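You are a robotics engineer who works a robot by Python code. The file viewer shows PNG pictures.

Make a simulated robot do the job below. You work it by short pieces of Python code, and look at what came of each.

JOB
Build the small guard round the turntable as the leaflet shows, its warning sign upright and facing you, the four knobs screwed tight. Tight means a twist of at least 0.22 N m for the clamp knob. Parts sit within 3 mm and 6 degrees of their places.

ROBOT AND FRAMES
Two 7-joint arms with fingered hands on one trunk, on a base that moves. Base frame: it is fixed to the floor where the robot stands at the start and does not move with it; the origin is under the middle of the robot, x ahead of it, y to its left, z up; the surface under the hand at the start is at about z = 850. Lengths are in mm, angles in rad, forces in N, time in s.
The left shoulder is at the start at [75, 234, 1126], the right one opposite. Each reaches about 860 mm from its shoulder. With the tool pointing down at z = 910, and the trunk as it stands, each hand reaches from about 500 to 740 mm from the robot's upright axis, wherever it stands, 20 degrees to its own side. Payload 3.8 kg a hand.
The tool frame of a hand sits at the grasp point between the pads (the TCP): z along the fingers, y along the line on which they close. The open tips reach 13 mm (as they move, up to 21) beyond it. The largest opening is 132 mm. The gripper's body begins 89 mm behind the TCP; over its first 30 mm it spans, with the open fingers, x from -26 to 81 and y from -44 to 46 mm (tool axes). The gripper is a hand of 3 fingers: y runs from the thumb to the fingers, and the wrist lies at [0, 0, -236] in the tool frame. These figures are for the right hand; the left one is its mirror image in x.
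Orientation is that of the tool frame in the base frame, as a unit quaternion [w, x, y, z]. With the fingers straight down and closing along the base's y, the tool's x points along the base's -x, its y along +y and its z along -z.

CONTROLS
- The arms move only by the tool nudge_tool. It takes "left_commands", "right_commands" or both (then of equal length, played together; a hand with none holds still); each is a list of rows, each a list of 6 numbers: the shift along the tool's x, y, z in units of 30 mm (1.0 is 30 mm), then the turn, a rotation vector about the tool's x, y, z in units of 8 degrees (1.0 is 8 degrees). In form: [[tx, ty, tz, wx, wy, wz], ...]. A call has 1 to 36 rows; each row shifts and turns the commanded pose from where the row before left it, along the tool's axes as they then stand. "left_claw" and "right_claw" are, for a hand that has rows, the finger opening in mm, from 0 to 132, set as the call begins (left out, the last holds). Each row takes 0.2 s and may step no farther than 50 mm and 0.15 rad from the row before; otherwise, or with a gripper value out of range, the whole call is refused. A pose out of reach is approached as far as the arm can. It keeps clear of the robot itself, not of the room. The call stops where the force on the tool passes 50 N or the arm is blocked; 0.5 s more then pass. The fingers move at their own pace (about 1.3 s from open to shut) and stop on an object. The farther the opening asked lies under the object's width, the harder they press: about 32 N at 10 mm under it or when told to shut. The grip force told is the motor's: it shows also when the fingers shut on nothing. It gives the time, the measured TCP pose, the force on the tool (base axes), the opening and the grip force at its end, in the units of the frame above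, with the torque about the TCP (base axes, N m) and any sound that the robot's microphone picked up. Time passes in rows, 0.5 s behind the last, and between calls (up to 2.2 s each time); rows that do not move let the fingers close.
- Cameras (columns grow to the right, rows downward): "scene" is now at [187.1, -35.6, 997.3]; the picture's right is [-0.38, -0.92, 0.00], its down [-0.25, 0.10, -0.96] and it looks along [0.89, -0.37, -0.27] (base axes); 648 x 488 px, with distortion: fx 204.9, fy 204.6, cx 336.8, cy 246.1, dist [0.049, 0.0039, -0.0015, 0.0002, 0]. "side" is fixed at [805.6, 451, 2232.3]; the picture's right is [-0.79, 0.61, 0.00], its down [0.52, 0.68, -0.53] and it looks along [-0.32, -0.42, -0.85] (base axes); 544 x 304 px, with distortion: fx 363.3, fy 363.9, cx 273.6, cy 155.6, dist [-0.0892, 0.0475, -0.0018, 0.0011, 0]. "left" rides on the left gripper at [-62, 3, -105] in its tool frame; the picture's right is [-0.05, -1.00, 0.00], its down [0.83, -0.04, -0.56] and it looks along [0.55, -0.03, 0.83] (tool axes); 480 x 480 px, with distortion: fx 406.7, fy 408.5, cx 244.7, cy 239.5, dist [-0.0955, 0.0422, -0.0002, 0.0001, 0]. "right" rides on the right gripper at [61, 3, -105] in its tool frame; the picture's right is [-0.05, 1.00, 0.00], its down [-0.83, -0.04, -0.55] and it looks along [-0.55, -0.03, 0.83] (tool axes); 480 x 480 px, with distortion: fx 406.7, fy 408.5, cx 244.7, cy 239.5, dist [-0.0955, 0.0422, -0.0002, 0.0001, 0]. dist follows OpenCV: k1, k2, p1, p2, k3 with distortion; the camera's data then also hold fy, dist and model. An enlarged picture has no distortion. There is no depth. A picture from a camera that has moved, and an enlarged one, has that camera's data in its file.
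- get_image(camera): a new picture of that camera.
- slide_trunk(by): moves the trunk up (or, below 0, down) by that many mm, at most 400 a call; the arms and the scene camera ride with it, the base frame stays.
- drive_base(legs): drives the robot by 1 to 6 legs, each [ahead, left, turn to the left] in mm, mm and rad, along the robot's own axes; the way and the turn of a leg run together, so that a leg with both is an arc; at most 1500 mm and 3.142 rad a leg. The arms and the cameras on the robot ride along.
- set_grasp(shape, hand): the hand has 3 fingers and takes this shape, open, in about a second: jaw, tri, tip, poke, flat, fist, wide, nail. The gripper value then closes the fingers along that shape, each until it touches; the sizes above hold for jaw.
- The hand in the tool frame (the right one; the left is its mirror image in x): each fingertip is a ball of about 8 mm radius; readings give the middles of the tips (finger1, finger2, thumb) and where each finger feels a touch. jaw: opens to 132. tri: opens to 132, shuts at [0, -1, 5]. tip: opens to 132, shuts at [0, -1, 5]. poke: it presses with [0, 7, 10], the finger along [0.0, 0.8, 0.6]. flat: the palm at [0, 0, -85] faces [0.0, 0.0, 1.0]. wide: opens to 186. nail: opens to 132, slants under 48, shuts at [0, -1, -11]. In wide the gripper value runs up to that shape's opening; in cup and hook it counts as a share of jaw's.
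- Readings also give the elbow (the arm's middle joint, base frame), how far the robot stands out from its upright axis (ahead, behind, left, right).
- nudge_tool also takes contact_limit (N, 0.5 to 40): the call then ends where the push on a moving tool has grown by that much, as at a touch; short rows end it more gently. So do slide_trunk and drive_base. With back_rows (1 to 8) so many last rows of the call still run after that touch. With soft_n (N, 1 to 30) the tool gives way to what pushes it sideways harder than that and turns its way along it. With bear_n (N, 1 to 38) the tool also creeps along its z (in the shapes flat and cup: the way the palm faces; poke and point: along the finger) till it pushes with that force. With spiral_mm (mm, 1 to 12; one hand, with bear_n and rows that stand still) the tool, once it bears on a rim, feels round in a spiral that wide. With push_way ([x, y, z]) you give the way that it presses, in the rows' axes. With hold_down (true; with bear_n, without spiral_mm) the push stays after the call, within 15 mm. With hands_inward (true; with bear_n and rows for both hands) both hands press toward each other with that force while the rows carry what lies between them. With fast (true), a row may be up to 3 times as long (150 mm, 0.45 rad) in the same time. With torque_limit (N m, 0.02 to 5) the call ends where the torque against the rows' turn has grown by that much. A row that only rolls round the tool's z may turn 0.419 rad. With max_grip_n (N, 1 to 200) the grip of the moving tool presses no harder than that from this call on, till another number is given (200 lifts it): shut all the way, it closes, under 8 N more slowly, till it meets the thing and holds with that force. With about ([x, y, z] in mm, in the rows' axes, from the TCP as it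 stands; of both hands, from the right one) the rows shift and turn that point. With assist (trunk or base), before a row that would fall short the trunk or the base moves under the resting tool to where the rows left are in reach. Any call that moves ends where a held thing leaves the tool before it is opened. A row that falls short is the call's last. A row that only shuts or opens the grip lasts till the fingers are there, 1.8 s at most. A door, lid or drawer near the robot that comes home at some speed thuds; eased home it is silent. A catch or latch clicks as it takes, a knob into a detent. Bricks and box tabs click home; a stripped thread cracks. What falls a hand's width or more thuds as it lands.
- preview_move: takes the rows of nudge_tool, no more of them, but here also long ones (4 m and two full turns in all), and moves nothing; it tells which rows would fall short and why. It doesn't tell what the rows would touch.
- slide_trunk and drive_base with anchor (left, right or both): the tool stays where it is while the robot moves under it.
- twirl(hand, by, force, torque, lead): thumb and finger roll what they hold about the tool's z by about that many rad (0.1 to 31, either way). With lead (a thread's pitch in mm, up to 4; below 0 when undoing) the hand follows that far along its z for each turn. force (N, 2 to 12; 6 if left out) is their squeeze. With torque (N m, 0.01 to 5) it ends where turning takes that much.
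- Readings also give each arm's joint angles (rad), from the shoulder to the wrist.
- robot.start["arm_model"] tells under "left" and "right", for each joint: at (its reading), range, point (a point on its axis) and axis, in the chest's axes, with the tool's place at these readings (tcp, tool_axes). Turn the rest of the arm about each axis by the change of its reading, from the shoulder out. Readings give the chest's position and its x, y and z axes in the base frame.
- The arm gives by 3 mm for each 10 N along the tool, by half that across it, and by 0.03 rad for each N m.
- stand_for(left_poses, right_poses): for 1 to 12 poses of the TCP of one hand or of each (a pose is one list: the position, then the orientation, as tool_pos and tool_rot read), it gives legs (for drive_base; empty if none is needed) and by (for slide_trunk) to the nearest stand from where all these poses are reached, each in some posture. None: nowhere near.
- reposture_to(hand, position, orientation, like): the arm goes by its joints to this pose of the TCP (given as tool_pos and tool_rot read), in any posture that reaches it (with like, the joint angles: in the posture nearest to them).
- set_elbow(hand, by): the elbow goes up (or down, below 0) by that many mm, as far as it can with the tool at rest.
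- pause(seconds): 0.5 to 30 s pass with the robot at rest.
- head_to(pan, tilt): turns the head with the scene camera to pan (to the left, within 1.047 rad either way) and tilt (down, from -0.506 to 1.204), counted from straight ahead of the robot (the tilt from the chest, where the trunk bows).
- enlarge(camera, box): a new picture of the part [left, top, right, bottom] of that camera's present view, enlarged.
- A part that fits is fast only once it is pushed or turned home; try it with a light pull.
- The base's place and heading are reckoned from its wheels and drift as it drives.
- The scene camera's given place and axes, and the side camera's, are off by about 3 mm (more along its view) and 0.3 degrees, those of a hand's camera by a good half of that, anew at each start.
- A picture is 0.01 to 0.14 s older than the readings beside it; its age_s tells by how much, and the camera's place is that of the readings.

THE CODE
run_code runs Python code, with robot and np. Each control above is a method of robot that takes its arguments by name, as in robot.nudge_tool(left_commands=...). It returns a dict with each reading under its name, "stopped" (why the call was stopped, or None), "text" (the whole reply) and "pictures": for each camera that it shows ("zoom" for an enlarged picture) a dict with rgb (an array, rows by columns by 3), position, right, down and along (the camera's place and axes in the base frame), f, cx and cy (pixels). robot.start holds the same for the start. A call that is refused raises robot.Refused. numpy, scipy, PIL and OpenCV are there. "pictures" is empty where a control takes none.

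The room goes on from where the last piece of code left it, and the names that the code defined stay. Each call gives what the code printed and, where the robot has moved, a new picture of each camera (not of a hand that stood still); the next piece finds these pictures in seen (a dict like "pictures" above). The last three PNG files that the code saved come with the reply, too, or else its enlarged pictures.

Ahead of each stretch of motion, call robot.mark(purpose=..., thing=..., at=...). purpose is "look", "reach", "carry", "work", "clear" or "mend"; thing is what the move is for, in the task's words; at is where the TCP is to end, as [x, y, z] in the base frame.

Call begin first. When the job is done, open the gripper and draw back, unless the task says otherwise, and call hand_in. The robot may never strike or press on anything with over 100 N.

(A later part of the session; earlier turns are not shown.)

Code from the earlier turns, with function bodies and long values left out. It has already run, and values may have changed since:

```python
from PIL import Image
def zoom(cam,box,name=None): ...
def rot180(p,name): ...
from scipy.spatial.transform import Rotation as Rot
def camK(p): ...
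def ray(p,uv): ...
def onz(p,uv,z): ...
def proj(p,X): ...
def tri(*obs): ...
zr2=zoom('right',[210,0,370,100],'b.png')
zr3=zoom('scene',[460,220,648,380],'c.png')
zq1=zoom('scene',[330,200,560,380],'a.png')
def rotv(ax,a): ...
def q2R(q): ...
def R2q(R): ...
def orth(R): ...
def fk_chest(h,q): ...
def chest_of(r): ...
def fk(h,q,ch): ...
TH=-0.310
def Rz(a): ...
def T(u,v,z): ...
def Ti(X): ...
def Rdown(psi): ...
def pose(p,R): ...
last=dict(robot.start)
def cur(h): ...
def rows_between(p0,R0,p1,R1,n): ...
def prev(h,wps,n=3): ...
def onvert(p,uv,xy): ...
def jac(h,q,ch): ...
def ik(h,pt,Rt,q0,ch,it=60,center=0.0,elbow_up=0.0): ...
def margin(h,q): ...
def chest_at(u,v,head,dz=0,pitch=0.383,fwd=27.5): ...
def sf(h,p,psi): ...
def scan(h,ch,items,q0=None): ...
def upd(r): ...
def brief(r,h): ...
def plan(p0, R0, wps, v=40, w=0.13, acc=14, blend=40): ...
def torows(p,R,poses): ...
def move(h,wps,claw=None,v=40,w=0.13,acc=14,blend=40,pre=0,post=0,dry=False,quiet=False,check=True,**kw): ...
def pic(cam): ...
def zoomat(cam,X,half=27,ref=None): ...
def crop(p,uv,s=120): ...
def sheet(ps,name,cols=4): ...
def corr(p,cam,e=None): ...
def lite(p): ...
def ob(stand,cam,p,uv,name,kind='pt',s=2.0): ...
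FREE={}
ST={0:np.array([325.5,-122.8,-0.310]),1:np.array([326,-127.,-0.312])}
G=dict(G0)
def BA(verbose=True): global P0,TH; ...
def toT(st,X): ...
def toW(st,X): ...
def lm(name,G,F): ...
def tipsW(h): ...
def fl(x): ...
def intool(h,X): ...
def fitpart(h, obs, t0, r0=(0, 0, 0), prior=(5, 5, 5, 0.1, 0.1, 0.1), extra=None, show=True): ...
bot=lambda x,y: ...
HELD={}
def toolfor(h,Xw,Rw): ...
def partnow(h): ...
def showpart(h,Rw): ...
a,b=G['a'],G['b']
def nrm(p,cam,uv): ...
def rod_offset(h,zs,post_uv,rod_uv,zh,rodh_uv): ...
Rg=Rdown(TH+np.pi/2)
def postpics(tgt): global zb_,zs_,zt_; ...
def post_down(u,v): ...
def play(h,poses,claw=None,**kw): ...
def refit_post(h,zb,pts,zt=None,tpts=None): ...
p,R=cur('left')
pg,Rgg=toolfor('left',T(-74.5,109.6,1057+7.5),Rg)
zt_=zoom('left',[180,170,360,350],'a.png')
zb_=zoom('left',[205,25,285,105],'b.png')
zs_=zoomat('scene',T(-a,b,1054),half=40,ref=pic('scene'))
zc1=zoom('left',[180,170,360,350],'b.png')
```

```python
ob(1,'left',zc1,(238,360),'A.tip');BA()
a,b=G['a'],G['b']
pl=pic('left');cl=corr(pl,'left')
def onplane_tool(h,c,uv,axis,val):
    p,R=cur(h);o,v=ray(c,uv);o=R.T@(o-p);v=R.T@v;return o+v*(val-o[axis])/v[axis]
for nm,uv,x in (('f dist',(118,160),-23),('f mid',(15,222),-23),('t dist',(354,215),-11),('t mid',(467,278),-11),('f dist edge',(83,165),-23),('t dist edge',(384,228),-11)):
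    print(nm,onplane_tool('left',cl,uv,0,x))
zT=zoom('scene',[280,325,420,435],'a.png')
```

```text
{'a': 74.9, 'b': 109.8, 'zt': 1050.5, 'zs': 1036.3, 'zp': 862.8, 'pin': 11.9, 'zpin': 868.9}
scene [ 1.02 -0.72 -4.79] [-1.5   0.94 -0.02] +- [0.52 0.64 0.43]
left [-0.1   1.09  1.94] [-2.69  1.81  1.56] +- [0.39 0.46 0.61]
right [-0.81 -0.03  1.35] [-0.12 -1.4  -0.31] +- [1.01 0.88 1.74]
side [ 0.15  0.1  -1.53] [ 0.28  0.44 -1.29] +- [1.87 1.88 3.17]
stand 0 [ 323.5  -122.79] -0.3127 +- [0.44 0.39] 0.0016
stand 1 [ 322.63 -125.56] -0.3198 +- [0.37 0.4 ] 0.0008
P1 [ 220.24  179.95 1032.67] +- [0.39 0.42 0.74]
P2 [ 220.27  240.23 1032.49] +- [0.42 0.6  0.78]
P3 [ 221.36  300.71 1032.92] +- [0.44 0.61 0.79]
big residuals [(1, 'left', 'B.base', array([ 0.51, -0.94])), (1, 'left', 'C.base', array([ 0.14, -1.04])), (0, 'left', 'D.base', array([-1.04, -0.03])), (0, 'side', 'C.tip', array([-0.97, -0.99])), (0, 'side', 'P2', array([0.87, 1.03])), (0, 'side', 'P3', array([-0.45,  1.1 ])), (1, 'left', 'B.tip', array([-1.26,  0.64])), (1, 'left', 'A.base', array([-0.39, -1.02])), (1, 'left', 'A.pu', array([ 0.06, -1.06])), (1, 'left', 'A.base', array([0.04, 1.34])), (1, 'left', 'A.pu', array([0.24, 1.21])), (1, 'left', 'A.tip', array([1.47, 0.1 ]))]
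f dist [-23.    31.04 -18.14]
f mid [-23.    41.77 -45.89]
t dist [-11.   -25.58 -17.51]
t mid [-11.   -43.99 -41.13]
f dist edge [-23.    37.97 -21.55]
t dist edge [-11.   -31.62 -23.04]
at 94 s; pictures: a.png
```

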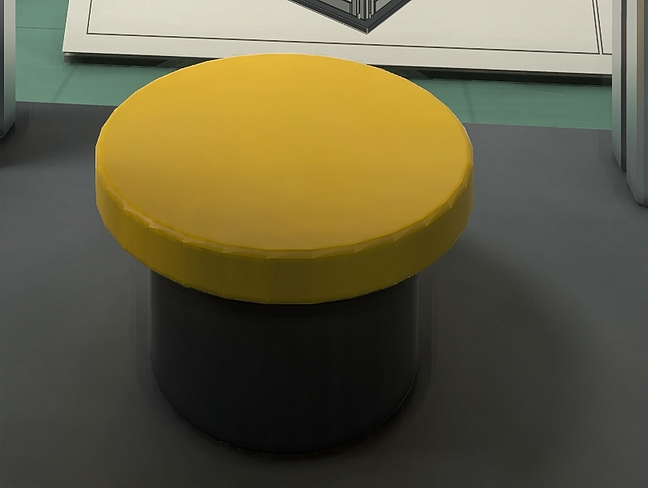

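```python
cT=corr(zT,'scene')
for z in (903,905,907): print(z,[Ti(onz(cT,uv,z)).round(1) for uv in [(96,150),(473,155),(283,54),(275,250)]])
X=onz(cT,(275,250),905);print(onvert(cT,(277,303),X))
SR=pic('right')
zR1=zoom('right',[335,55,475,195],'a.png')
zR2=zoom('right',[140,0,330,190],'b.png')
zR3=zoom('right',[90,70,250,260],'c.png')
```

```text
903 [array([  2.1,  43.9, 903. ]), array([  8.2, -42.8, 903. ]), array([ 56.6,   4.5, 903. ]), array([-29.8,  -0.4, 903. ])]
905 [array([ -1.5,  42.9, 905. ]), array([  4.5, -42.4, 905. ]), array([ 52.1,   4.2, 905. ]), array([-32.9,  -0.6, 905. ])]
907 [array([ -5.1,  41.9, 907. ]), array([  0.8, -41.9, 907. ]), array([ 47.5,   3.8, 907. ]), array([-35.9,  -0.9, 907. ])]
[ 291.15 -116.21  894.86]
at 94 s; pictures: a.png, b.png, c.png
```

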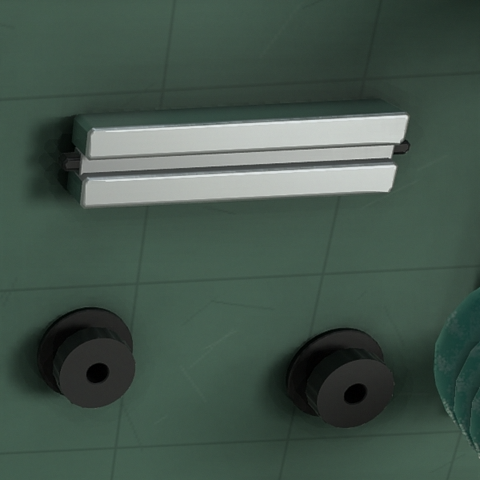

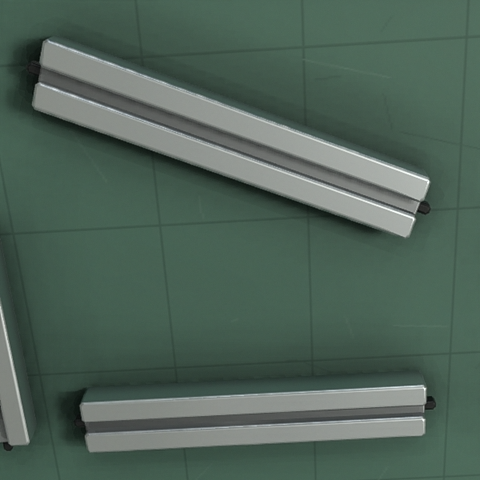

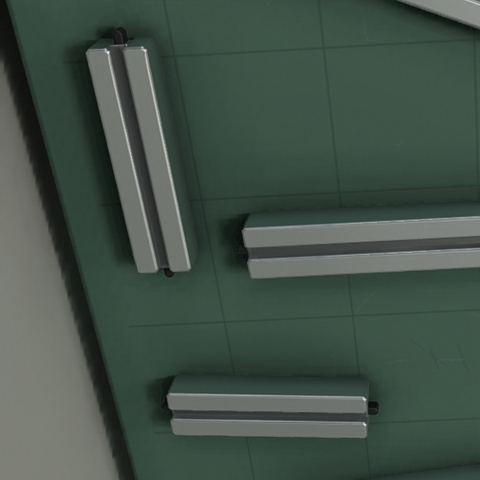

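```python
RAIL={}
def railfrom(p,cam,corners,z=872.5,name=None):
    c=corr(p,cam);X=np.array([Ti(onz(c,uv,z))[:2] for uv in corners])  # order: end1 sideA, end1 sideB, end2 sideA, end2 sideB
    e1,e2=X[:2].mean(0),X[2:].mean(0);d=((X[2]-X[0])+(X[3]-X[1]))/2
    out=(X.mean(0),float(np.arctan2(d[1],d[0])),float(np.linalg.norm(d)))
    print(name,'centre',out[0].round(1),'dir',round(out[1],3),'len',round(out[2],1),'w',np.linalg.norm(X[0]-X[1]).round(1),np.linalg.norm(X[2]-X[3]).round(1))
    if name: RAIL[name]=out
    return out
railfrom(zR1,'right',[(88,127),(80,208),(409,113),(391,191)],name='s4')
railfrom(zR2,'right',[(45,38),(32,108),(430,178),(408,238)],name='l3')
railfrom(zR2,'right',[(81,402),(87,452),(427,386),(424,435)],name='l2')
railfrom(zR3,'right',[(87,50),(144,46),(138,273),(191,270)],name='s3')
railfrom(zR3,'right',[(167,394),(173,434),(366,397),(367,437)],name='s2')
c=corr(zR1,'right');print('k1',Ti(onz(c,(98,373),873)),'k3',Ti(onz(c,(355,393),873)))
railfrom(SR,'right',[(186,270),(189,285),(305,257),(305,271)],name='l1')
railfrom(SR,'right',[(157,319),(160,332),(226,315),(227,328)],name='s1')
print('k2',Ti(onz(corr(SR,'right'),(273,305),873)),'wall',Ti(onz(corr(SR,'right'),(148,345),850)),Ti(onz(corr(SR,'right'),(62,0),850)))
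print(last['right_joint angles'],Ti(last['right_tool_pos']))
```

```text
s4 centre [ -14.5 -259.1] dir 1.565 len 118.7 w 30.2 28.7
l3 centre [ -76.8 -472.4] dir 1.2 len 188.2 w 29.9 29.2
l2 centre [  63.4 -472. ] dir 1.568 len 188.8 w 29.9 28.7
s3 centre [  12.2 -613.3] dir 0.0 len 118.6 w 28.1 29.6
s2 centre [ 169.  -569.6] dir 1.498 len 118.5 w 28.8 28.9
k1 [  69.14 -304.03  873.  ] k3 [  84.04 -195.38  873.  ]
l1 centre [ 243.6 -474.6] dir 1.661 len 189.1 w 31.0 27.6
s1 centre [ 355.7 -574.5] dir 1.605 len 121.3 w 32.4 31.7
k2 [ 318.47 -432.09  873.  ] wall [ 431.91 -673.02  850.  ] [-146.59 -667.94  850.  ]
[0.747, 2.534, -0.037, 1.412, -0.661, 2.009, 1.651] [ -96.12 -456.72 1276.7 ]
at 94 s; pictures: none, as the robot has not moved
```

```python
zW1=zoom('right',[90,300,210,420],'a.png')
zW2=zoom('side',[115,50,195,125],'b.png')
zW3=zoom('right',[20,0,160,140],'c.png')
```

```text
at 94 s; pictures: a.png, b.png, c.png
```

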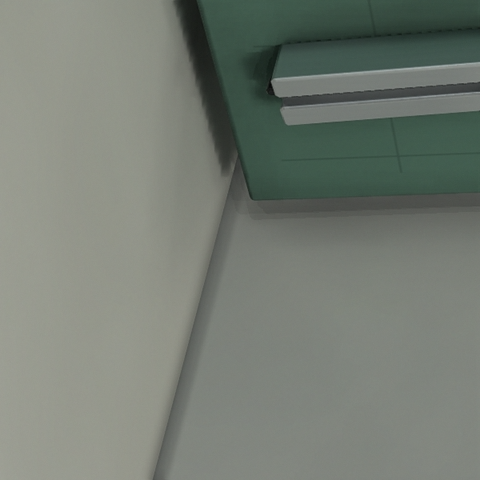

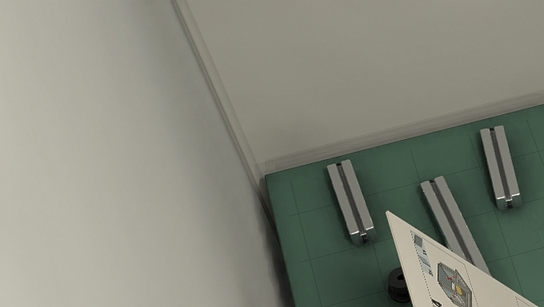

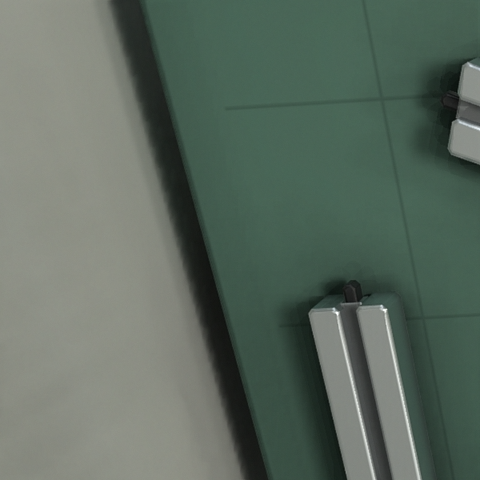

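```python
def line2d(p,cam,uv,st):
    c,v=ray(corr(p,cam),uv);c=toT(ST[st],c);v=Rz(-ST[st][2])@v;n=np.array([v[1],-v[0]]);n/=np.linalg.norm(n);return n,n@c[:2]
Ls=[line2d(zW1,'right',(238,160),1),line2d(zW1,'right',(155,478),1),line2d(zW2,'side',(171,0),0),line2d(zW2,'side',(255,175),0)]
for i,j in ((0,2),(1,3),(0,3),(1,2)): print(np.linalg.solve([Ls[i][0],Ls[j][0]],[Ls[i][1],Ls[j][1]]))
print('table corner',Ti(onz(corr(zW1,'right'),(251,200),850)),toT(ST[0],onz(zW2,(266,176),850)))
```

```text
[ 471.03 -689.31]
[ 462.27 -686.06]
[ 462.26 -686.03]
[ 471.04 -689.35]
table corner [ 449.41 -669.23  850.  ] [ 447.78 -666.24  850.  ]
at 94 s; pictures: none, as the robot has not moved
```

```python
Rg=Rdown(TH+np.pi/2)
p,R=cur('left')
robot.mark(purpose='clear',thing='fourth post',at=fl(T(49,290,1085)))
r=move('left',[(p+[0,0,75],Rg,22),(T(49,290,1085),Rg)],claw=56,pre=1,acc=11)
chn=chest_of(last)
cand={}
for nm,pt,psi in (('l2h',T(63.4,-527,950),-np.pi/2),('l2',T(63.4,-527,868),-np.pi/2),('farh',T(75,-55,1075),-np.pi/2),('far',T(75,-55,880),-np.pi/2),('s4',T(-14.5,-235,868),np.pi/2),('s4b',T(-14.5,-284,868),-np.pi/2),('Rh',T(-24.5,-110,1075),np.pi),('R',T(-24.5,-110,880),np.pi),('s3',T(-12,-613,868),np.pi),('Lh',T(-24.5,110,1075),np.pi),('L',T(-24.5,110,880),np.pi),('l3',T(-57,-421,868),1.2),('nearh',T(-75,55,1075),np.pi/2),('near',T(-75,55,880),np.pi/2)):
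    qq,e1,e2,pts=ik('right',pt,Rdown(TH+psi),[2.2,0.9,-1.5,1.6,-1.3,1.4,0],chn,center=0.3,it=80);cand[nm]=qq
    print(nm,qq,round(e1,1),margin('right',qq).min().round(2),'elbow',Ti(pts[3]).round())
```

```text
t=97.7 stop=None pos=[459.8, 135.8, 1082.9] T=[  48.1  291.2 1082.9] F=[0.0, -0.1, 0.6] M=[-0.01, 0.01, -0.02] w=55.8 g=0.1
   q=[2.428, 1.58, -1.663, 1.827, -1.117, 1.709, 0.747] elbowT=[-187.  468. 1263.] tips=[[-11.7, 34.8, 5.3], [11.2, 36.5, 4.9], [-0.1, -37.0, 3.8]] chest=[-37.4, -30.9, 1114.9]
   left joints allow a turn about the tool's z of: [3.665, -2.269]
l2h [ 1.54  1.77 -1.15  1.58 -1.34  1.53 -2.93] 0.0 0.07 elbow [-234. -561. 1191.]
l2 [ 1.31  1.72 -1.11  1.6  -1.39  1.35 -2.91] 0.0 0.09 elbow [-227. -564. 1165.]
farh [ 2.36  0.83 -1.46  1.55 -1.1   1.63 -1.91] 0.0 0.38 elbow [ -49. -326. 1282.]
far [ 2.03  0.77 -1.54  1.72 -1.43  1.35 -1.78] 0.0 0.65 elbow [ -15. -334. 1176.]
s4 [ 1.79  1.39 -1.44  2.28 -1.55  1.35  1.29] 0.0 0.23 elbow [-122. -506. 1170.]
s4b [ 1.68  1.53 -1.36  2.28 -1.54  1.35 -2.  ] 0.0 0.23 elbow [-163. -535. 1169.]
Rh [ 2.36  1.09 -1.36  2.02 -1.03  1.6  -0.11] 0.0 0.41 elbow [ -83. -402. 1287.]
R [ 1.99  0.99 -1.52  2.2  -1.5   1.34  0.04] 0.0 0.32 elbow [ -41. -401. 1184.]
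s3 [ 1.18  1.96 -1.2   1.6  -1.22  1.18 -1.63] 0.0 0.61 elbow [-289. -569. 1208.]
Lh [ 2.48  0.41 -1.38  1.43 -1.05  1.59 -0.01] 0.0 0.42 elbow [ -54. -187. 1292.]
L [ 2.16  0.32 -1.53  1.6  -1.38  1.33  0.13] 0.0 0.68 elbow [ -16. -181. 1183.]
l3 [ 1.26  1.98 -1.12  2.27 -1.44  1.17  1.03] 0.0 0.24 elbow [-293. -567. 1216.]
nearh [ 2.47  0.59 -1.33  1.77 -1.02  1.54  1.73] 0.0 0.47 elbow [ -53. -243. 1305.]
near [ 2.16  0.46 -1.54  1.94 -1.43  1.29  1.9 ] 0.0 0.58 elbow [ -11. -226. 1195.]
at 98 s; pictures: scene, left, side
```

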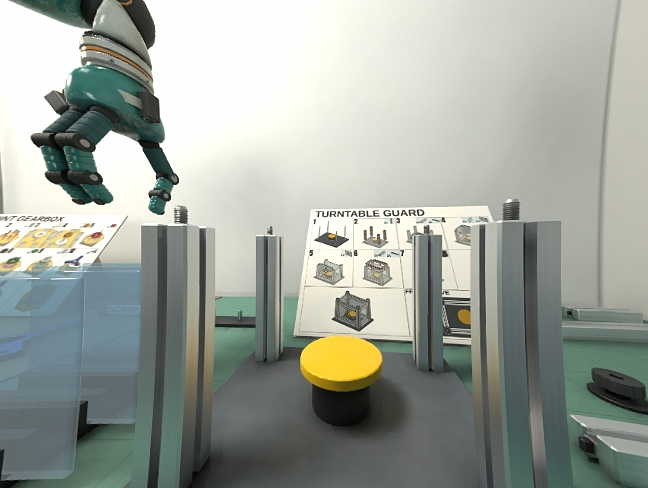

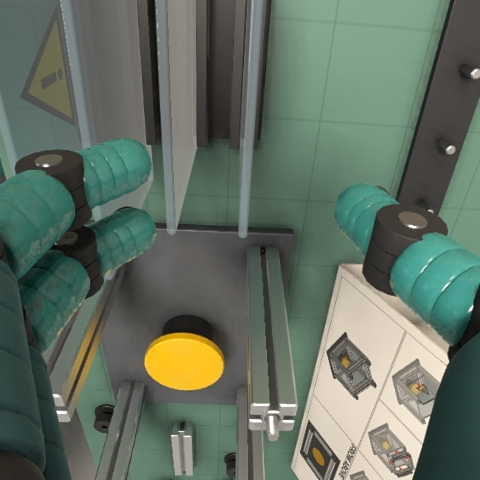

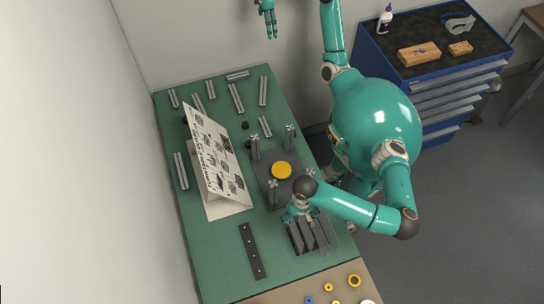

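```python
def railgrasp(name,psi_near,off,z):
    c,d,L=RAIL[name];psi=d+np.pi*np.round((psi_near-d)/np.pi);R=Rdown(TH+psi)
    return T(*c,z)-R[:,0]*off,R     # rail centre lies at tool x=+off
pg,Rr=railgrasp('l2',np.pi/2,55,868)
Rn=Rdown(TH+np.pi/2)
print(prev('right',[(pg+[0,0,85],Rr),(pg,Rr),(pg+[0,0,200],Rr),(T(-75,55,1075),Rn),(T(-75,55,880),Rn)],n=5)['text'])
poses=move('right',[(pg+[0,0,130],Rr,25),(pg+[0,0,75],Rr)],dry=True)
def simarm(h,poses,q=None,ch=None,center=0.02):
    q=np.array(last[h+'_joint angles']) if q is None else q;ch=ch or chest_of(last);out=[]
    for p,R in poses:
        q,e1,e2,pts=ik(h,p,R,q,ch,it=14,center=center);out.append((q,e1,pts))
    return out
for q,e,pts in simarm('right',poses)[::3]: print(q,round(e,1),Ti(pts[3]).round())
```

```text
right hand would fall short: row 18, 19, 20, 21, 22, 23, 24, 25 (row 18: joint 2 at its end (1 is at the shoulder); short by 32.0 mm and 0.0 rad; another posture of the arm reaches the last pose; with assist the robot looks for a place from which the rows are in reach)
right fingertips at the last pose, as now bent (base frame): [[195.0, -38.0, 875.0], [203.0, -15.0, 875.0], [340.0, -73.0, 876.0]]
16 rows every row is in reach
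[ 0.75  2.51 -0.03  1.44 -0.67  2.    1.63] 0.0 [-354. -464. 1361.]
[ 0.71  2.38  0.03  1.59 -0.76  1.87  1.43] 0.0 [-333. -493. 1337.]
[ 0.53  2.28  0.13  1.69 -0.85  1.72  1.14] 0.0 [-303. -509. 1315.]
[ 0.23  2.27  0.27  1.71 -0.9   1.53  0.79] 0.0 [-271. -507. 1308.]
[-0.12  2.34  0.41  1.67 -0.9   1.32  0.41] 0.0 [-229. -492. 1303.]
[-0.32  2.36  0.45  1.7  -0.94  1.14  0.35] 0.0 [-205. -489. 1289.]
at 98 s; pictures: scene, side
```

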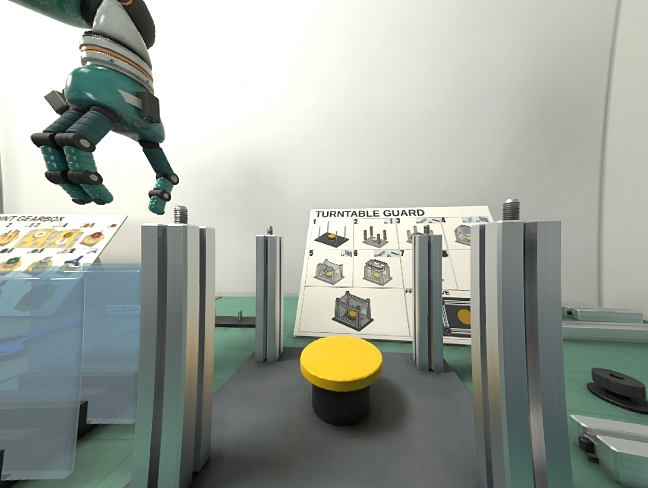

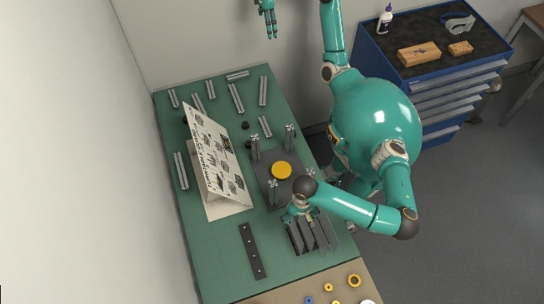

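```python
ph=pg+[0,0,90]
qg,e1,e2,pts=ik('right',ph,Rr,[1.8,1.3,-1.3,1.7,-1.3,1.5,0.7],chn,center=0.3,it=80);print(qg,e1,Ti(ph))
q0=np.array(last['right_joint angles'])
for s in np.linspace(0,1,9):
    p,R,pts,_=fk('right',q0+(qg-q0)*s,chn);print(round(s,2),'tcp',Ti(p).round(),'wrist',Ti(pts[5]).round(),'elbow',Ti(pts[3]).round(),'tilt',np.degrees(np.arccos(-R[2,2])).round())
```

```text
[ 1.82  1.69 -1.35  1.83 -1.33  1.52  0.55] 2.6812987050722663e-13 [  63.53 -416.99  958.  ]
0.0 tcp [ -96. -457. 1277.] wrist [ -97. -457. 1514.] elbow [-356. -459. 1365.] tilt 0.0
0.12 tcp [ -90. -497. 1238.] wrist [ -96. -509. 1474.] elbow [-362. -491. 1338.] tilt 3.0
0.25 tcp [ -78. -524. 1192.] wrist [ -85. -545. 1427.] elbow [-358. -518. 1309.] tilt 5.0
0.38 tcp [ -60. -536. 1142.] wrist [ -65. -563. 1377.] elbow [-347. -539. 1279.] tilt 7.0
0.5 tcp [ -36. -533. 1094.] wrist [ -38. -563. 1328.] elbow [-327. -554. 1252.] tilt 7.0
0.62 tcp [ -10. -516. 1050.] wrist [  -8. -545. 1284.] elbow [-302. -563. 1230.] tilt 7.0
0.75 tcp [  17. -489. 1012.] wrist [  21. -513. 1247.] elbow [-271. -565. 1213.] tilt 6.0
0.88 tcp [  42. -455.  981.] wrist [  46. -469. 1217.] elbow [-238. -560. 1203.] tilt 3.0
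code62:6: RuntimeWarning: invalid value encountered in arccos
  p,R,pts,_=fk('right',q0+(qg-q0)*s,chn);print(round(s,2),'tcp',Ti(p).round(),'wrist',Ti(pts[5]).round(),'elbow',Ti(pts[3]).round(),'tilt',np.degrees(np.arccos(-R[2,2])).round())
1.0 tcp [  64. -417.  958.] wrist [  64. -417. 1194.] elbow [-205. -549. 1201.] tilt nan
at 98 s; pictures: none, as the robot has not moved
```

```python
robot.mark(purpose='reach',thing='long lower rail',at=fl(pg))
r=upd(robot.reposture_to(hand='right',position=fl(ph),orientation=R2q(Rr),like=fl(qg)));brief(r,'right')
zr_=zoom('right',[120,0,400,280],'a.png')
```

```text
t=100.5 stop=None pos=[251.3, -541.4, 957.2] T=[  63.  -417.2  957.2] F=[1.4, -0.2, -0.6] M=[0.01, -0.03, -0.02] w=131.8 g=0.0
   q=[1.758, 1.677, -1.283, 1.82, -1.34, 1.545, 0.56] elbowT=[-204. -551. 1196.] tips=[[12.1, 74.2, 4.9], [-11.6, 73.9, 5.1], [-0.8, -74.7, 3.2]] chest=[-37.6, -30.9, 1115.0]
at 101 s; pictures: scene, right, side, a.png
```

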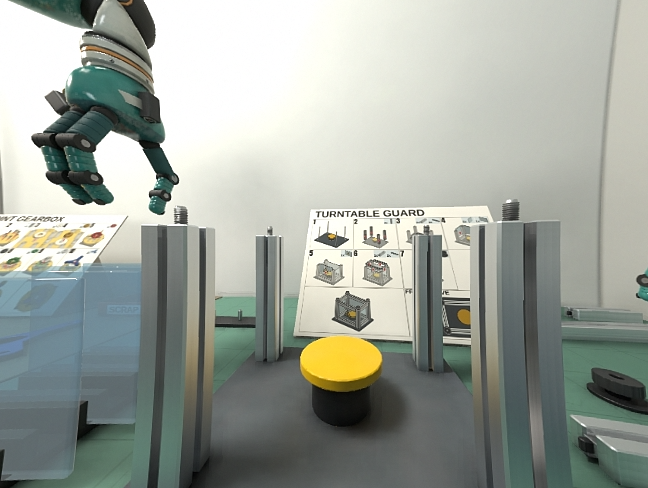

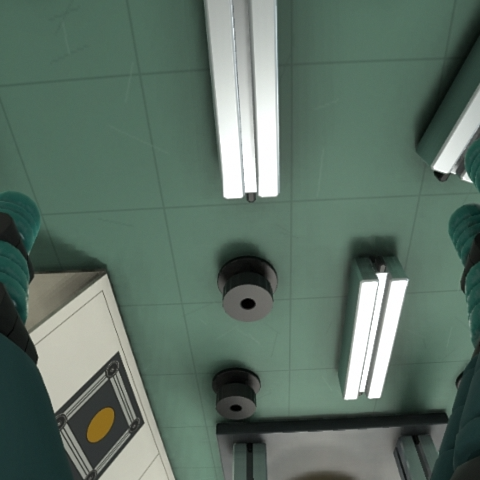

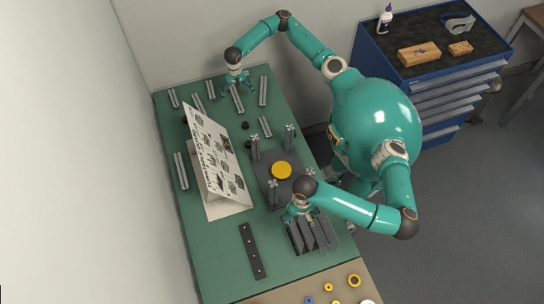

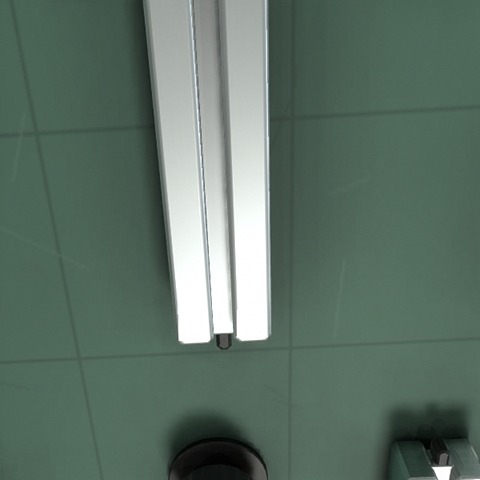

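```python
ps=[]
for box in ([210,160,290,240],[208,255,288,335],[196,360,276,440]):
    ps.append(zoom('right',box))
shk=sheet(ps,'a.png',3)
zs4=zoom('right',[290,245,450,405],'b.png')
zk=zoom('scene',[560,340,648,420],'c.png')
```

```text
at 101 s; pictures: a.png, b.png, c.png
```

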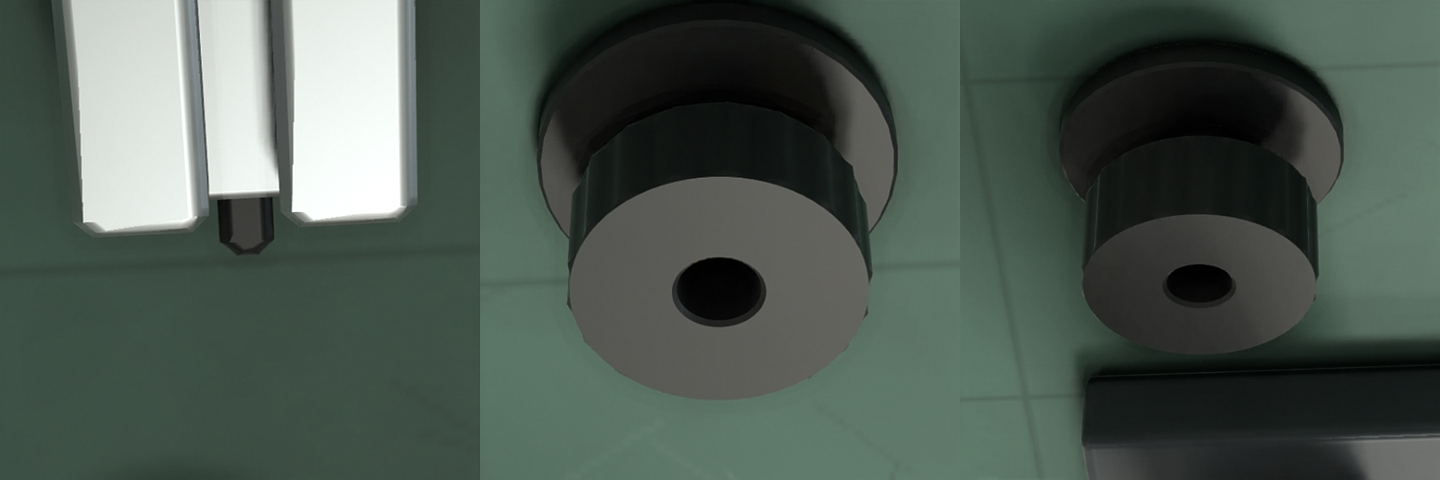

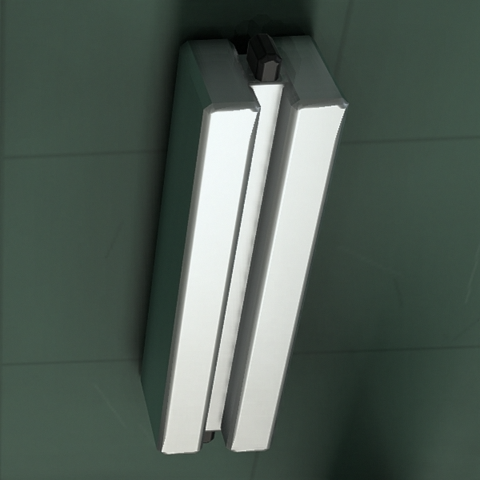

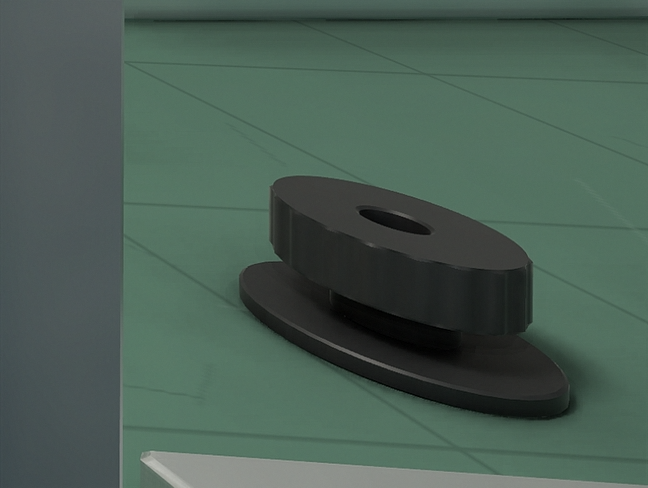

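```python
FREE['k1']=np.array([69,-304,873.]);FREE['k3']=np.array([84,-195,873.])
ob(1,'right',shk[1],(719,292),'k1');ob(1,'right',shk[2],(1199,286),'k3');ob(1,'scene',zk,(396,220),'k1')
ob(1,'right',zR1,(98,373),'k1');ob(1,'right',zR1,(355,393),'k3')
ob(0,'right',zr2,(102,116),'k1');ob(0,'right',zr2,(353,236),'k3')
ob(0,'scene',zr3,(184,194),'k3');ob(0,'scene',zr3,(446,201),'k1');ob(0,'scene',zq1,(143,184),'k3')
ob(1,'left',zt_,(369,430),'k1') if False else None
BA();a,b=G['a'],G['b']
c=corr(shk[0],'right');print('l2 end',[Ti(onz(c,uv,872)).round(1) for uv in [(72,222),(92,237),(196,232),(296,227),(402,221),(418,205),(208,215),(281,211)]],'pin',[Ti(onz(c,uv,868)).round(1) for uv in [(219,240),(274,238),(246,256)]])
c=corr(zr_,'right');print('l2 far',[Ti(onz(c,uv,872)).round(1) for uv in [(141,0),(268,0),(177,340),(272,335)]])
railfrom(zR2,'right',[(81,402),(87,452),(427,386),(424,435)],name='l2')
railfrom(zs4,'right',[(203,107),(348,103),(160,453),(270,450)],name='s4')
```

```text
{'a': 74.9, 'b': 109.8, 'zt': 1050.4, 'zs': 1036.3, 'zp': 862.9, 'pin': 11.9, 'zpin': 868.9}
scene [ 1.18 -0.65 -4.78] [-1.25  0.66 -0.08] +- [0.44 0.63 0.36]
left [-0.07  1.13  1.99] [-2.8   1.75  1.63] +- [0.36 0.42 0.58]
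right [-0.24 -0.38  2.62] [ 0.21 -1.51 -1.52] +- [0.7  0.75 1.05]
side [ 0.15  0.1  -1.55] [ 0.3   0.47 -1.17] +- [1.87 1.88 3.18]
stand 0 [ 323.41 -122.79] -0.313 +- [0.33 0.35] 0.0013
stand 1 [ 322.63 -125.66] -0.3197 +- [0.3  0.33] 0.0008
P1 [ 220.27  179.98 1032.69] +- [0.38 0.41 0.72]
P2 [ 220.28  240.29 1032.53] +- [0.41 0.6  0.77]
P3 [ 221.38  300.78 1032.97] +- [0.43 0.61 0.78]
k1 [  67.58 -304.55  874.15] +- [0.49 0.51 0.71]
k3 [  82.42 -196.36  874.03] +- [0.55 0.66 0.82]
big residuals [(1, 'left', 'B.base', array([ 0.5 , -0.94])), (1, 'left', 'C.base', array([ 0.18, -1.03])), (1, 'left', 'P1', array([ 0.82, -0.26])), (0, 'left', 'D.base', array([-1.06, -0.01])), (0, 'side', 'C.tip', array([-0.91, -1.  ])), (0, 'side', 'P2', array([0.85, 1.03])), (0, 'side', 'P3', array([-0.48,  1.11])), (1, 'left', 'B.tip', array([-1.28,  0.63])), (1, 'left', 'A.base', array([-0.39, -1.02])), (1, 'left', 'A.pu', array([ 0.06, -1.06])), (1, 'left', 'A.base', array([0.04, 1.34])), (1, 'left', 'A.pu', array([0.24, 1.21])), (1, 'left', 'A.tip', array([1.46, 0.11]))]
l2 end [array([  77.6, -377.7,  872. ]), array([  76. , -376.1,  872. ]), array([  66.9, -376.1,  872. ]), array([  58.1, -376.1,  872. ]), array([  48.9, -376.2,  872. ]), array([  47.5, -377.7,  872. ]), array([  65.8, -377.7,  872. ]), array([  59.4, -377.8,  872. ])] pin [array([  65. , -373.1,  868. ]), array([  60.1, -373. ,  868. ]), array([  62.7, -371.3,  868. ])]
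l2 far [array([  78.2, -469.6,  872. ]), array([  47.8, -467.9,  872. ]), array([  77.2, -377.9,  872. ]), array([  47.3, -378. ,  872. ])]
l2 centre [  63.  -471.5] dir 1.569 len 188.3 w 29.8 28.6
s4 centre [ -15.4 -258.5] dir 1.573 len 117.2 w 29.9 28.7
at 101 s; pictures: none, as the robot has not moved
```

```python
RAIL['l2']=(np.array([62.9,-470.4]),1.573,188.5)
pg,Rr=railgrasp('l2',np.pi/2,55,869.5)
r=move('right',[(pg+[0,0,45],Rr,15),(pg,Rr)],claw=46,v=20,acc=7,post=1)
zr_=zoom('right',[120,120,400,400],'a.png')
```

```text
t=102.6 stop=None pos=[260.0, -541.4, 882.7] T=[  71.2 -414.4  882.7] F=[6.9, -2.9, 22.7] M=[-0.3, -0.81, 0.0] w=42.0 g=0.0
   q=[1.602, 1.662, -1.319, 1.874, -1.461, 1.307, 0.59] elbowT=[-199. -550. 1178.] tips=[[13.2, 16.7, 0.9], [-11.7, 17.1, 0.2], [0.5, -32.8, 2.0]] chest=[-38.8, -29.4, 1114.5]
   right_touch: [-, -, [-0.5, -36.2, 12.4]]
   right joints allow a turn about the tool's z of: [2.443, -3.491]
at 103 s; pictures: scene, right, side, a.png
```

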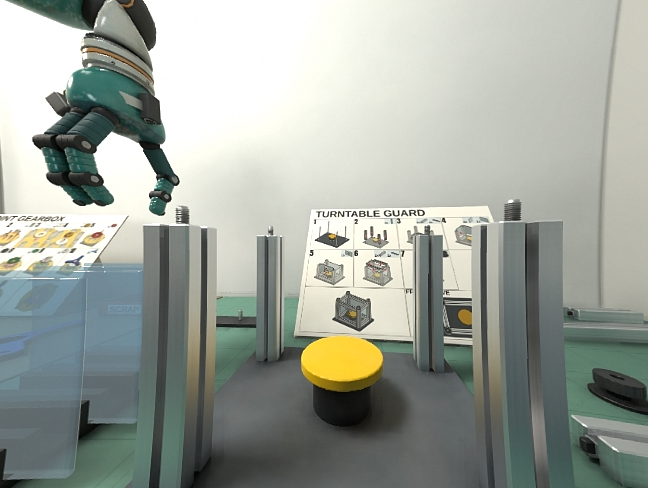

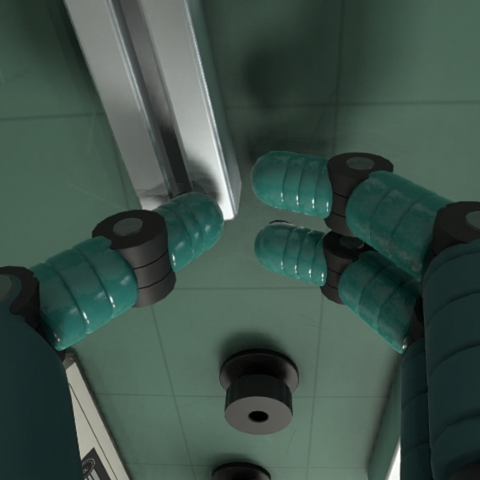

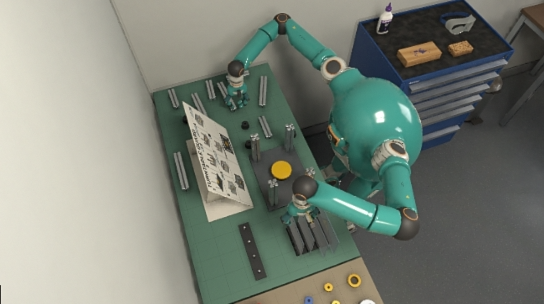

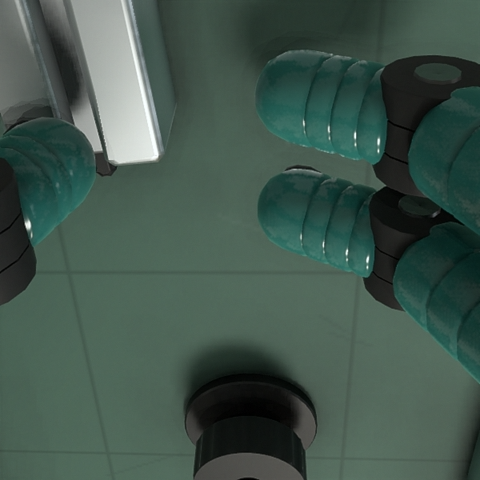

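```python
robot.mark(purpose='mend',thing='long lower rail',at=fl(pg+[0,0,55]))
p,R=cur('right')
r=move('right',[(p+[0,0,55],R)],v=20,acc=8,post=2)
zr_=zoom('right',[0,0,260,260],'a.png')
zoom('side',[190,55,280,135],'b.png')
```

```text
t=104.5 stop=None pos=[255.9, -541.7, 927.2] T=[  67.4 -415.9  927.2] F=[0.2, 0.6, 0.2] M=[-0.03, -0.03, -0.05] w=46.4 g=0.0
   q=[1.67, 1.663, -1.267, 1.833, -1.382, 1.47, 0.562] elbowT=[-200. -550. 1186.] tips=[[11.5, 30.1, 4.6], [-11.6, 30.9, 5.8], [-0.3, -33.3, 3.9]] chest=[-38.0, -30.3, 1115.3]
   right joints allow a turn about the tool's z of: [2.443, -3.491]
at 105 s; pictures: scene, right, side, a.png, b.png
```

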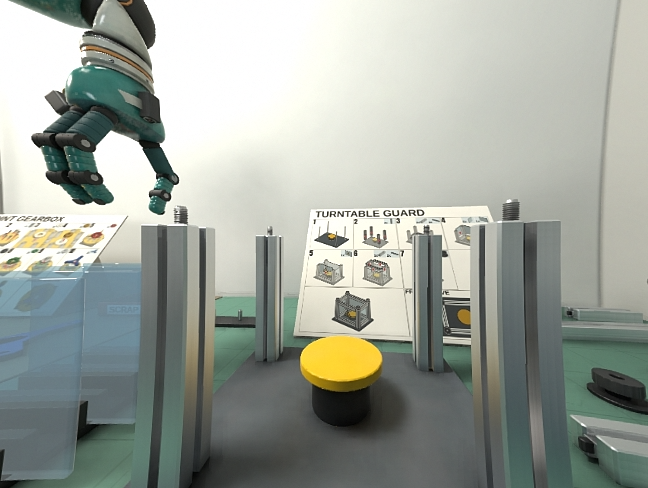

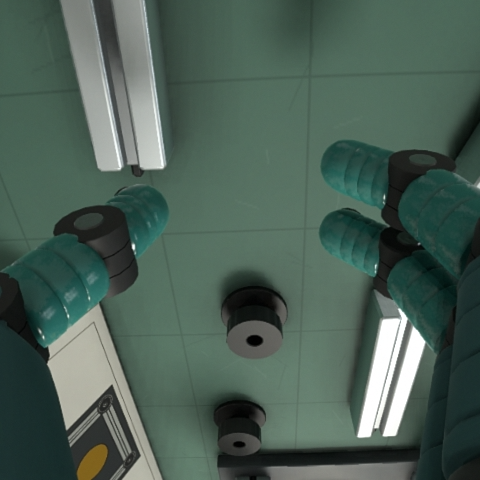

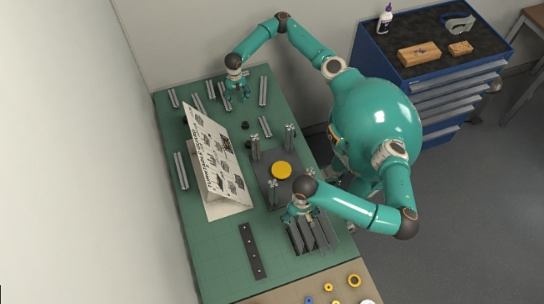

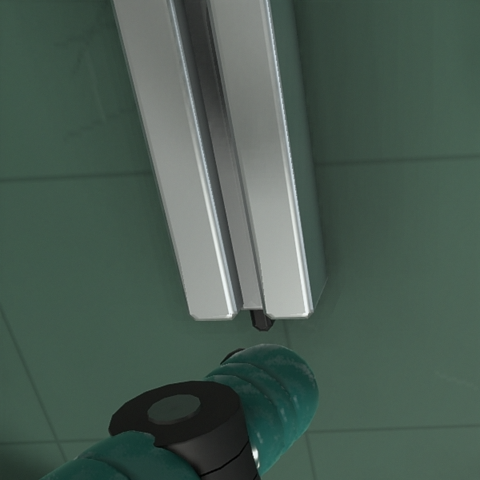

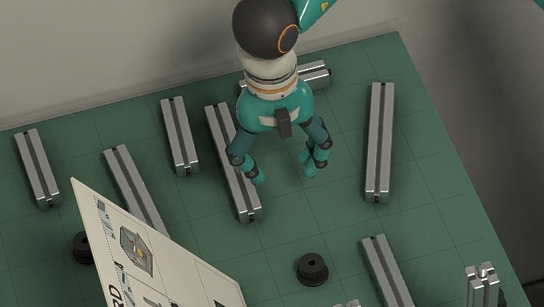

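```python
def railend(p,cam,near,far,L,name,z=872):
    c=corr(p,cam);N=np.array([Ti(onz(c,uv,z))[:2] for uv in near]);F=np.array([Ti(onz(c,uv,z))[:2] for uv in far])
    d=((N[0]-F[0])/np.linalg.norm(N[0]-F[0])+(N[1]-F[1])/np.linalg.norm(N[1]-F[1]));d/=np.linalg.norm(d)
    ce=N.mean(0)-d*L/2;RAIL[name]=(ce,float(np.arctan2(d[1],d[0])),L);print(name,N,F,'w',np.linalg.norm(N[0]-N[1]),RAIL[name])
railend(zr_,'right',[(189,318),(314,315)],[(111,0),(269,0)],188,'l2')
pg,Rr=railgrasp('l2',np.pi/2,55,869.5)
robot.mark(purpose='reach',thing='long lower rail',at=fl(pg))
r=move('right',[(pg+[0,0,40],Rr,12),(pg+[0,0,22],Rr)],v=18,acc=7,post=1)
zr_=zoom('right',[120,60,400,340],'a.png')
```

```text
l2 [[ 131.34 -408.  ]
 [ 101.31 -407.39]] [[ 129.62 -472.71]
 [  99.76 -471.23]] w 30.03650471707718 (array([ 113.94, -501.67]), 1.5453811545708889, 188)
t=106.1 stop=None pos=[291.4, -584.3, 889.8] T=[ 114.5 -445.2  889.8] F=[-0.5, -0.7, 0.0] M=[-0.01, -0.01, -0.01] w=46.4 g=0.1
   q=[1.676, 1.539, -1.361, 1.566, -1.391, 1.417, 0.421] elbowT=[-167. -536. 1165.] tips=[[11.5, 30.1, 4.6], [-11.6, 30.9, 5.8], [-0.3, -33.3, 3.9]] chest=[-37.5, -29.9, 1114.2]
   right joints allow a turn about the tool's z of: [2.443, -3.316]
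at 106 s; pictures: scene, right, side, a.png
```

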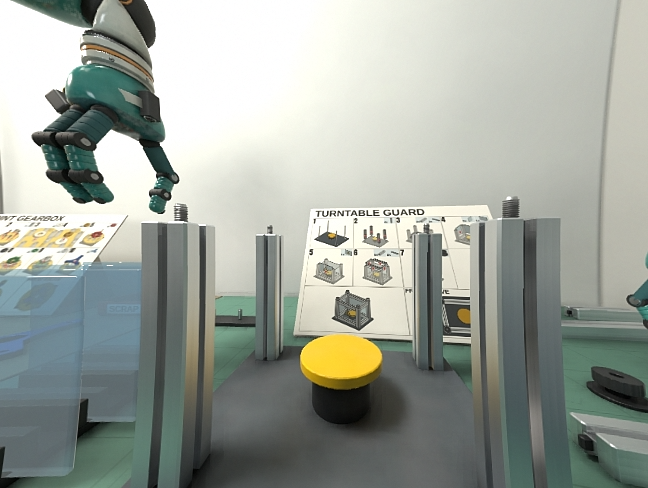

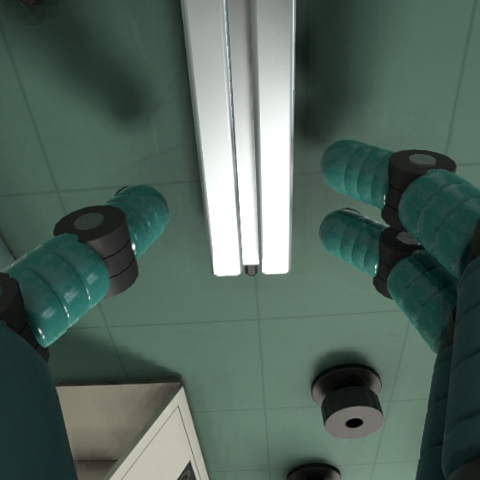

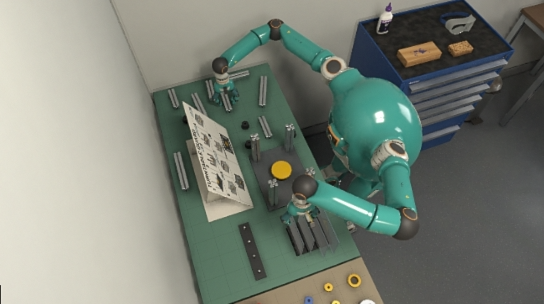

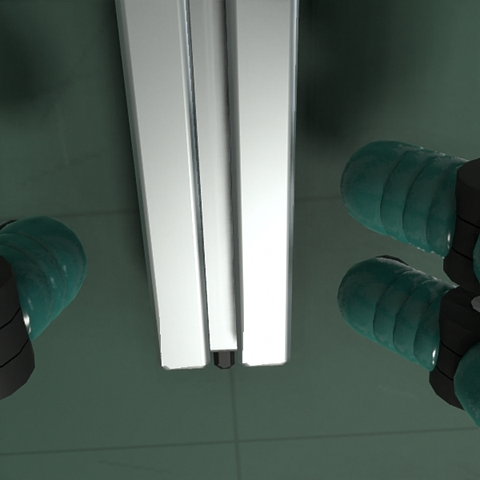

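```python
railend(zr_,'right',[(157,368),(291,364)],[(115,0),(299,0)],188,'l2')
pg,Rr=railgrasp('l2',np.pi/2,55,869)
r=move('right',[(pg,Rr)],v=5,acc=4,contact_limit=5)
if r['stopped'] is None:
    robot.mark(purpose='carry',thing='long lower rail',at=fl(T(-a,55,882)))
    p,R=cur('right')
    r=move('right',[(p+[0,0,40],R)],claw=0,max_grip_n=25,pre=3,v=20,acc=7,post=1)
    zr_=zoom('right',[120,160,400,440],'a.png');zr2_=zoom('right',[140,0,340,200],'b.png')
```

```text
l2 [[ 131.51 -409.22]
 [ 101.17 -408.15]] [[ 129.39 -486.36]
 [  99.43 -484.24]] w 30.362468072591838 (array([ 113.98, -502.66]), 1.5456435186535247, 188)
t=107.5 stop=None pos=[290.7, -587.2, 868.8] T=[ 114.7 -448.2  868.8] F=[0.1, 0.9, -0.2] M=[-0.01, 0.02, -0.02] w=46.4 g=0.0
   q=[1.637, 1.529, -1.372, 1.566, -1.414, 1.37, 0.431] elbowT=[-165. -536. 1161.] tips=[[11.5, 30.1, 4.6], [-11.6, 30.9, 5.8], [-0.3, -33.3, 3.9]] chest=[-37.5, -29.9, 1114.1]
   right joints allow a turn about the tool's z of: [2.443, -3.316]
t=110.3 stop=None pos=[291.2, -587.4, 907.5] T=[ 115.3 -448.2  907.5] F=[1.0, -0.2, -1.0] M=[0.06, -0.04, -0.03] w=25.7 g=24.6
   q=[1.695, 1.557, -1.332, 1.578, -1.398, 1.457, 0.436] elbowT=[-170. -534. 1172.] tips=[[12.4, 19.8, 5.2], [-12.1, 17.6, 5.1], [0.0, -21.6, 4.3]] chest=[-37.5, -29.9, 1114.2]
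   right_touch: [[12.6, 12.8, 4.8], [-10.9, 13.6, 4.7], [-1.2, -16.7, 3.8]]
   right joints allow a turn about the tool's z of: [2.443, -3.316]
at 110 s; pictures: scene, right, side, a.png, b.png
```

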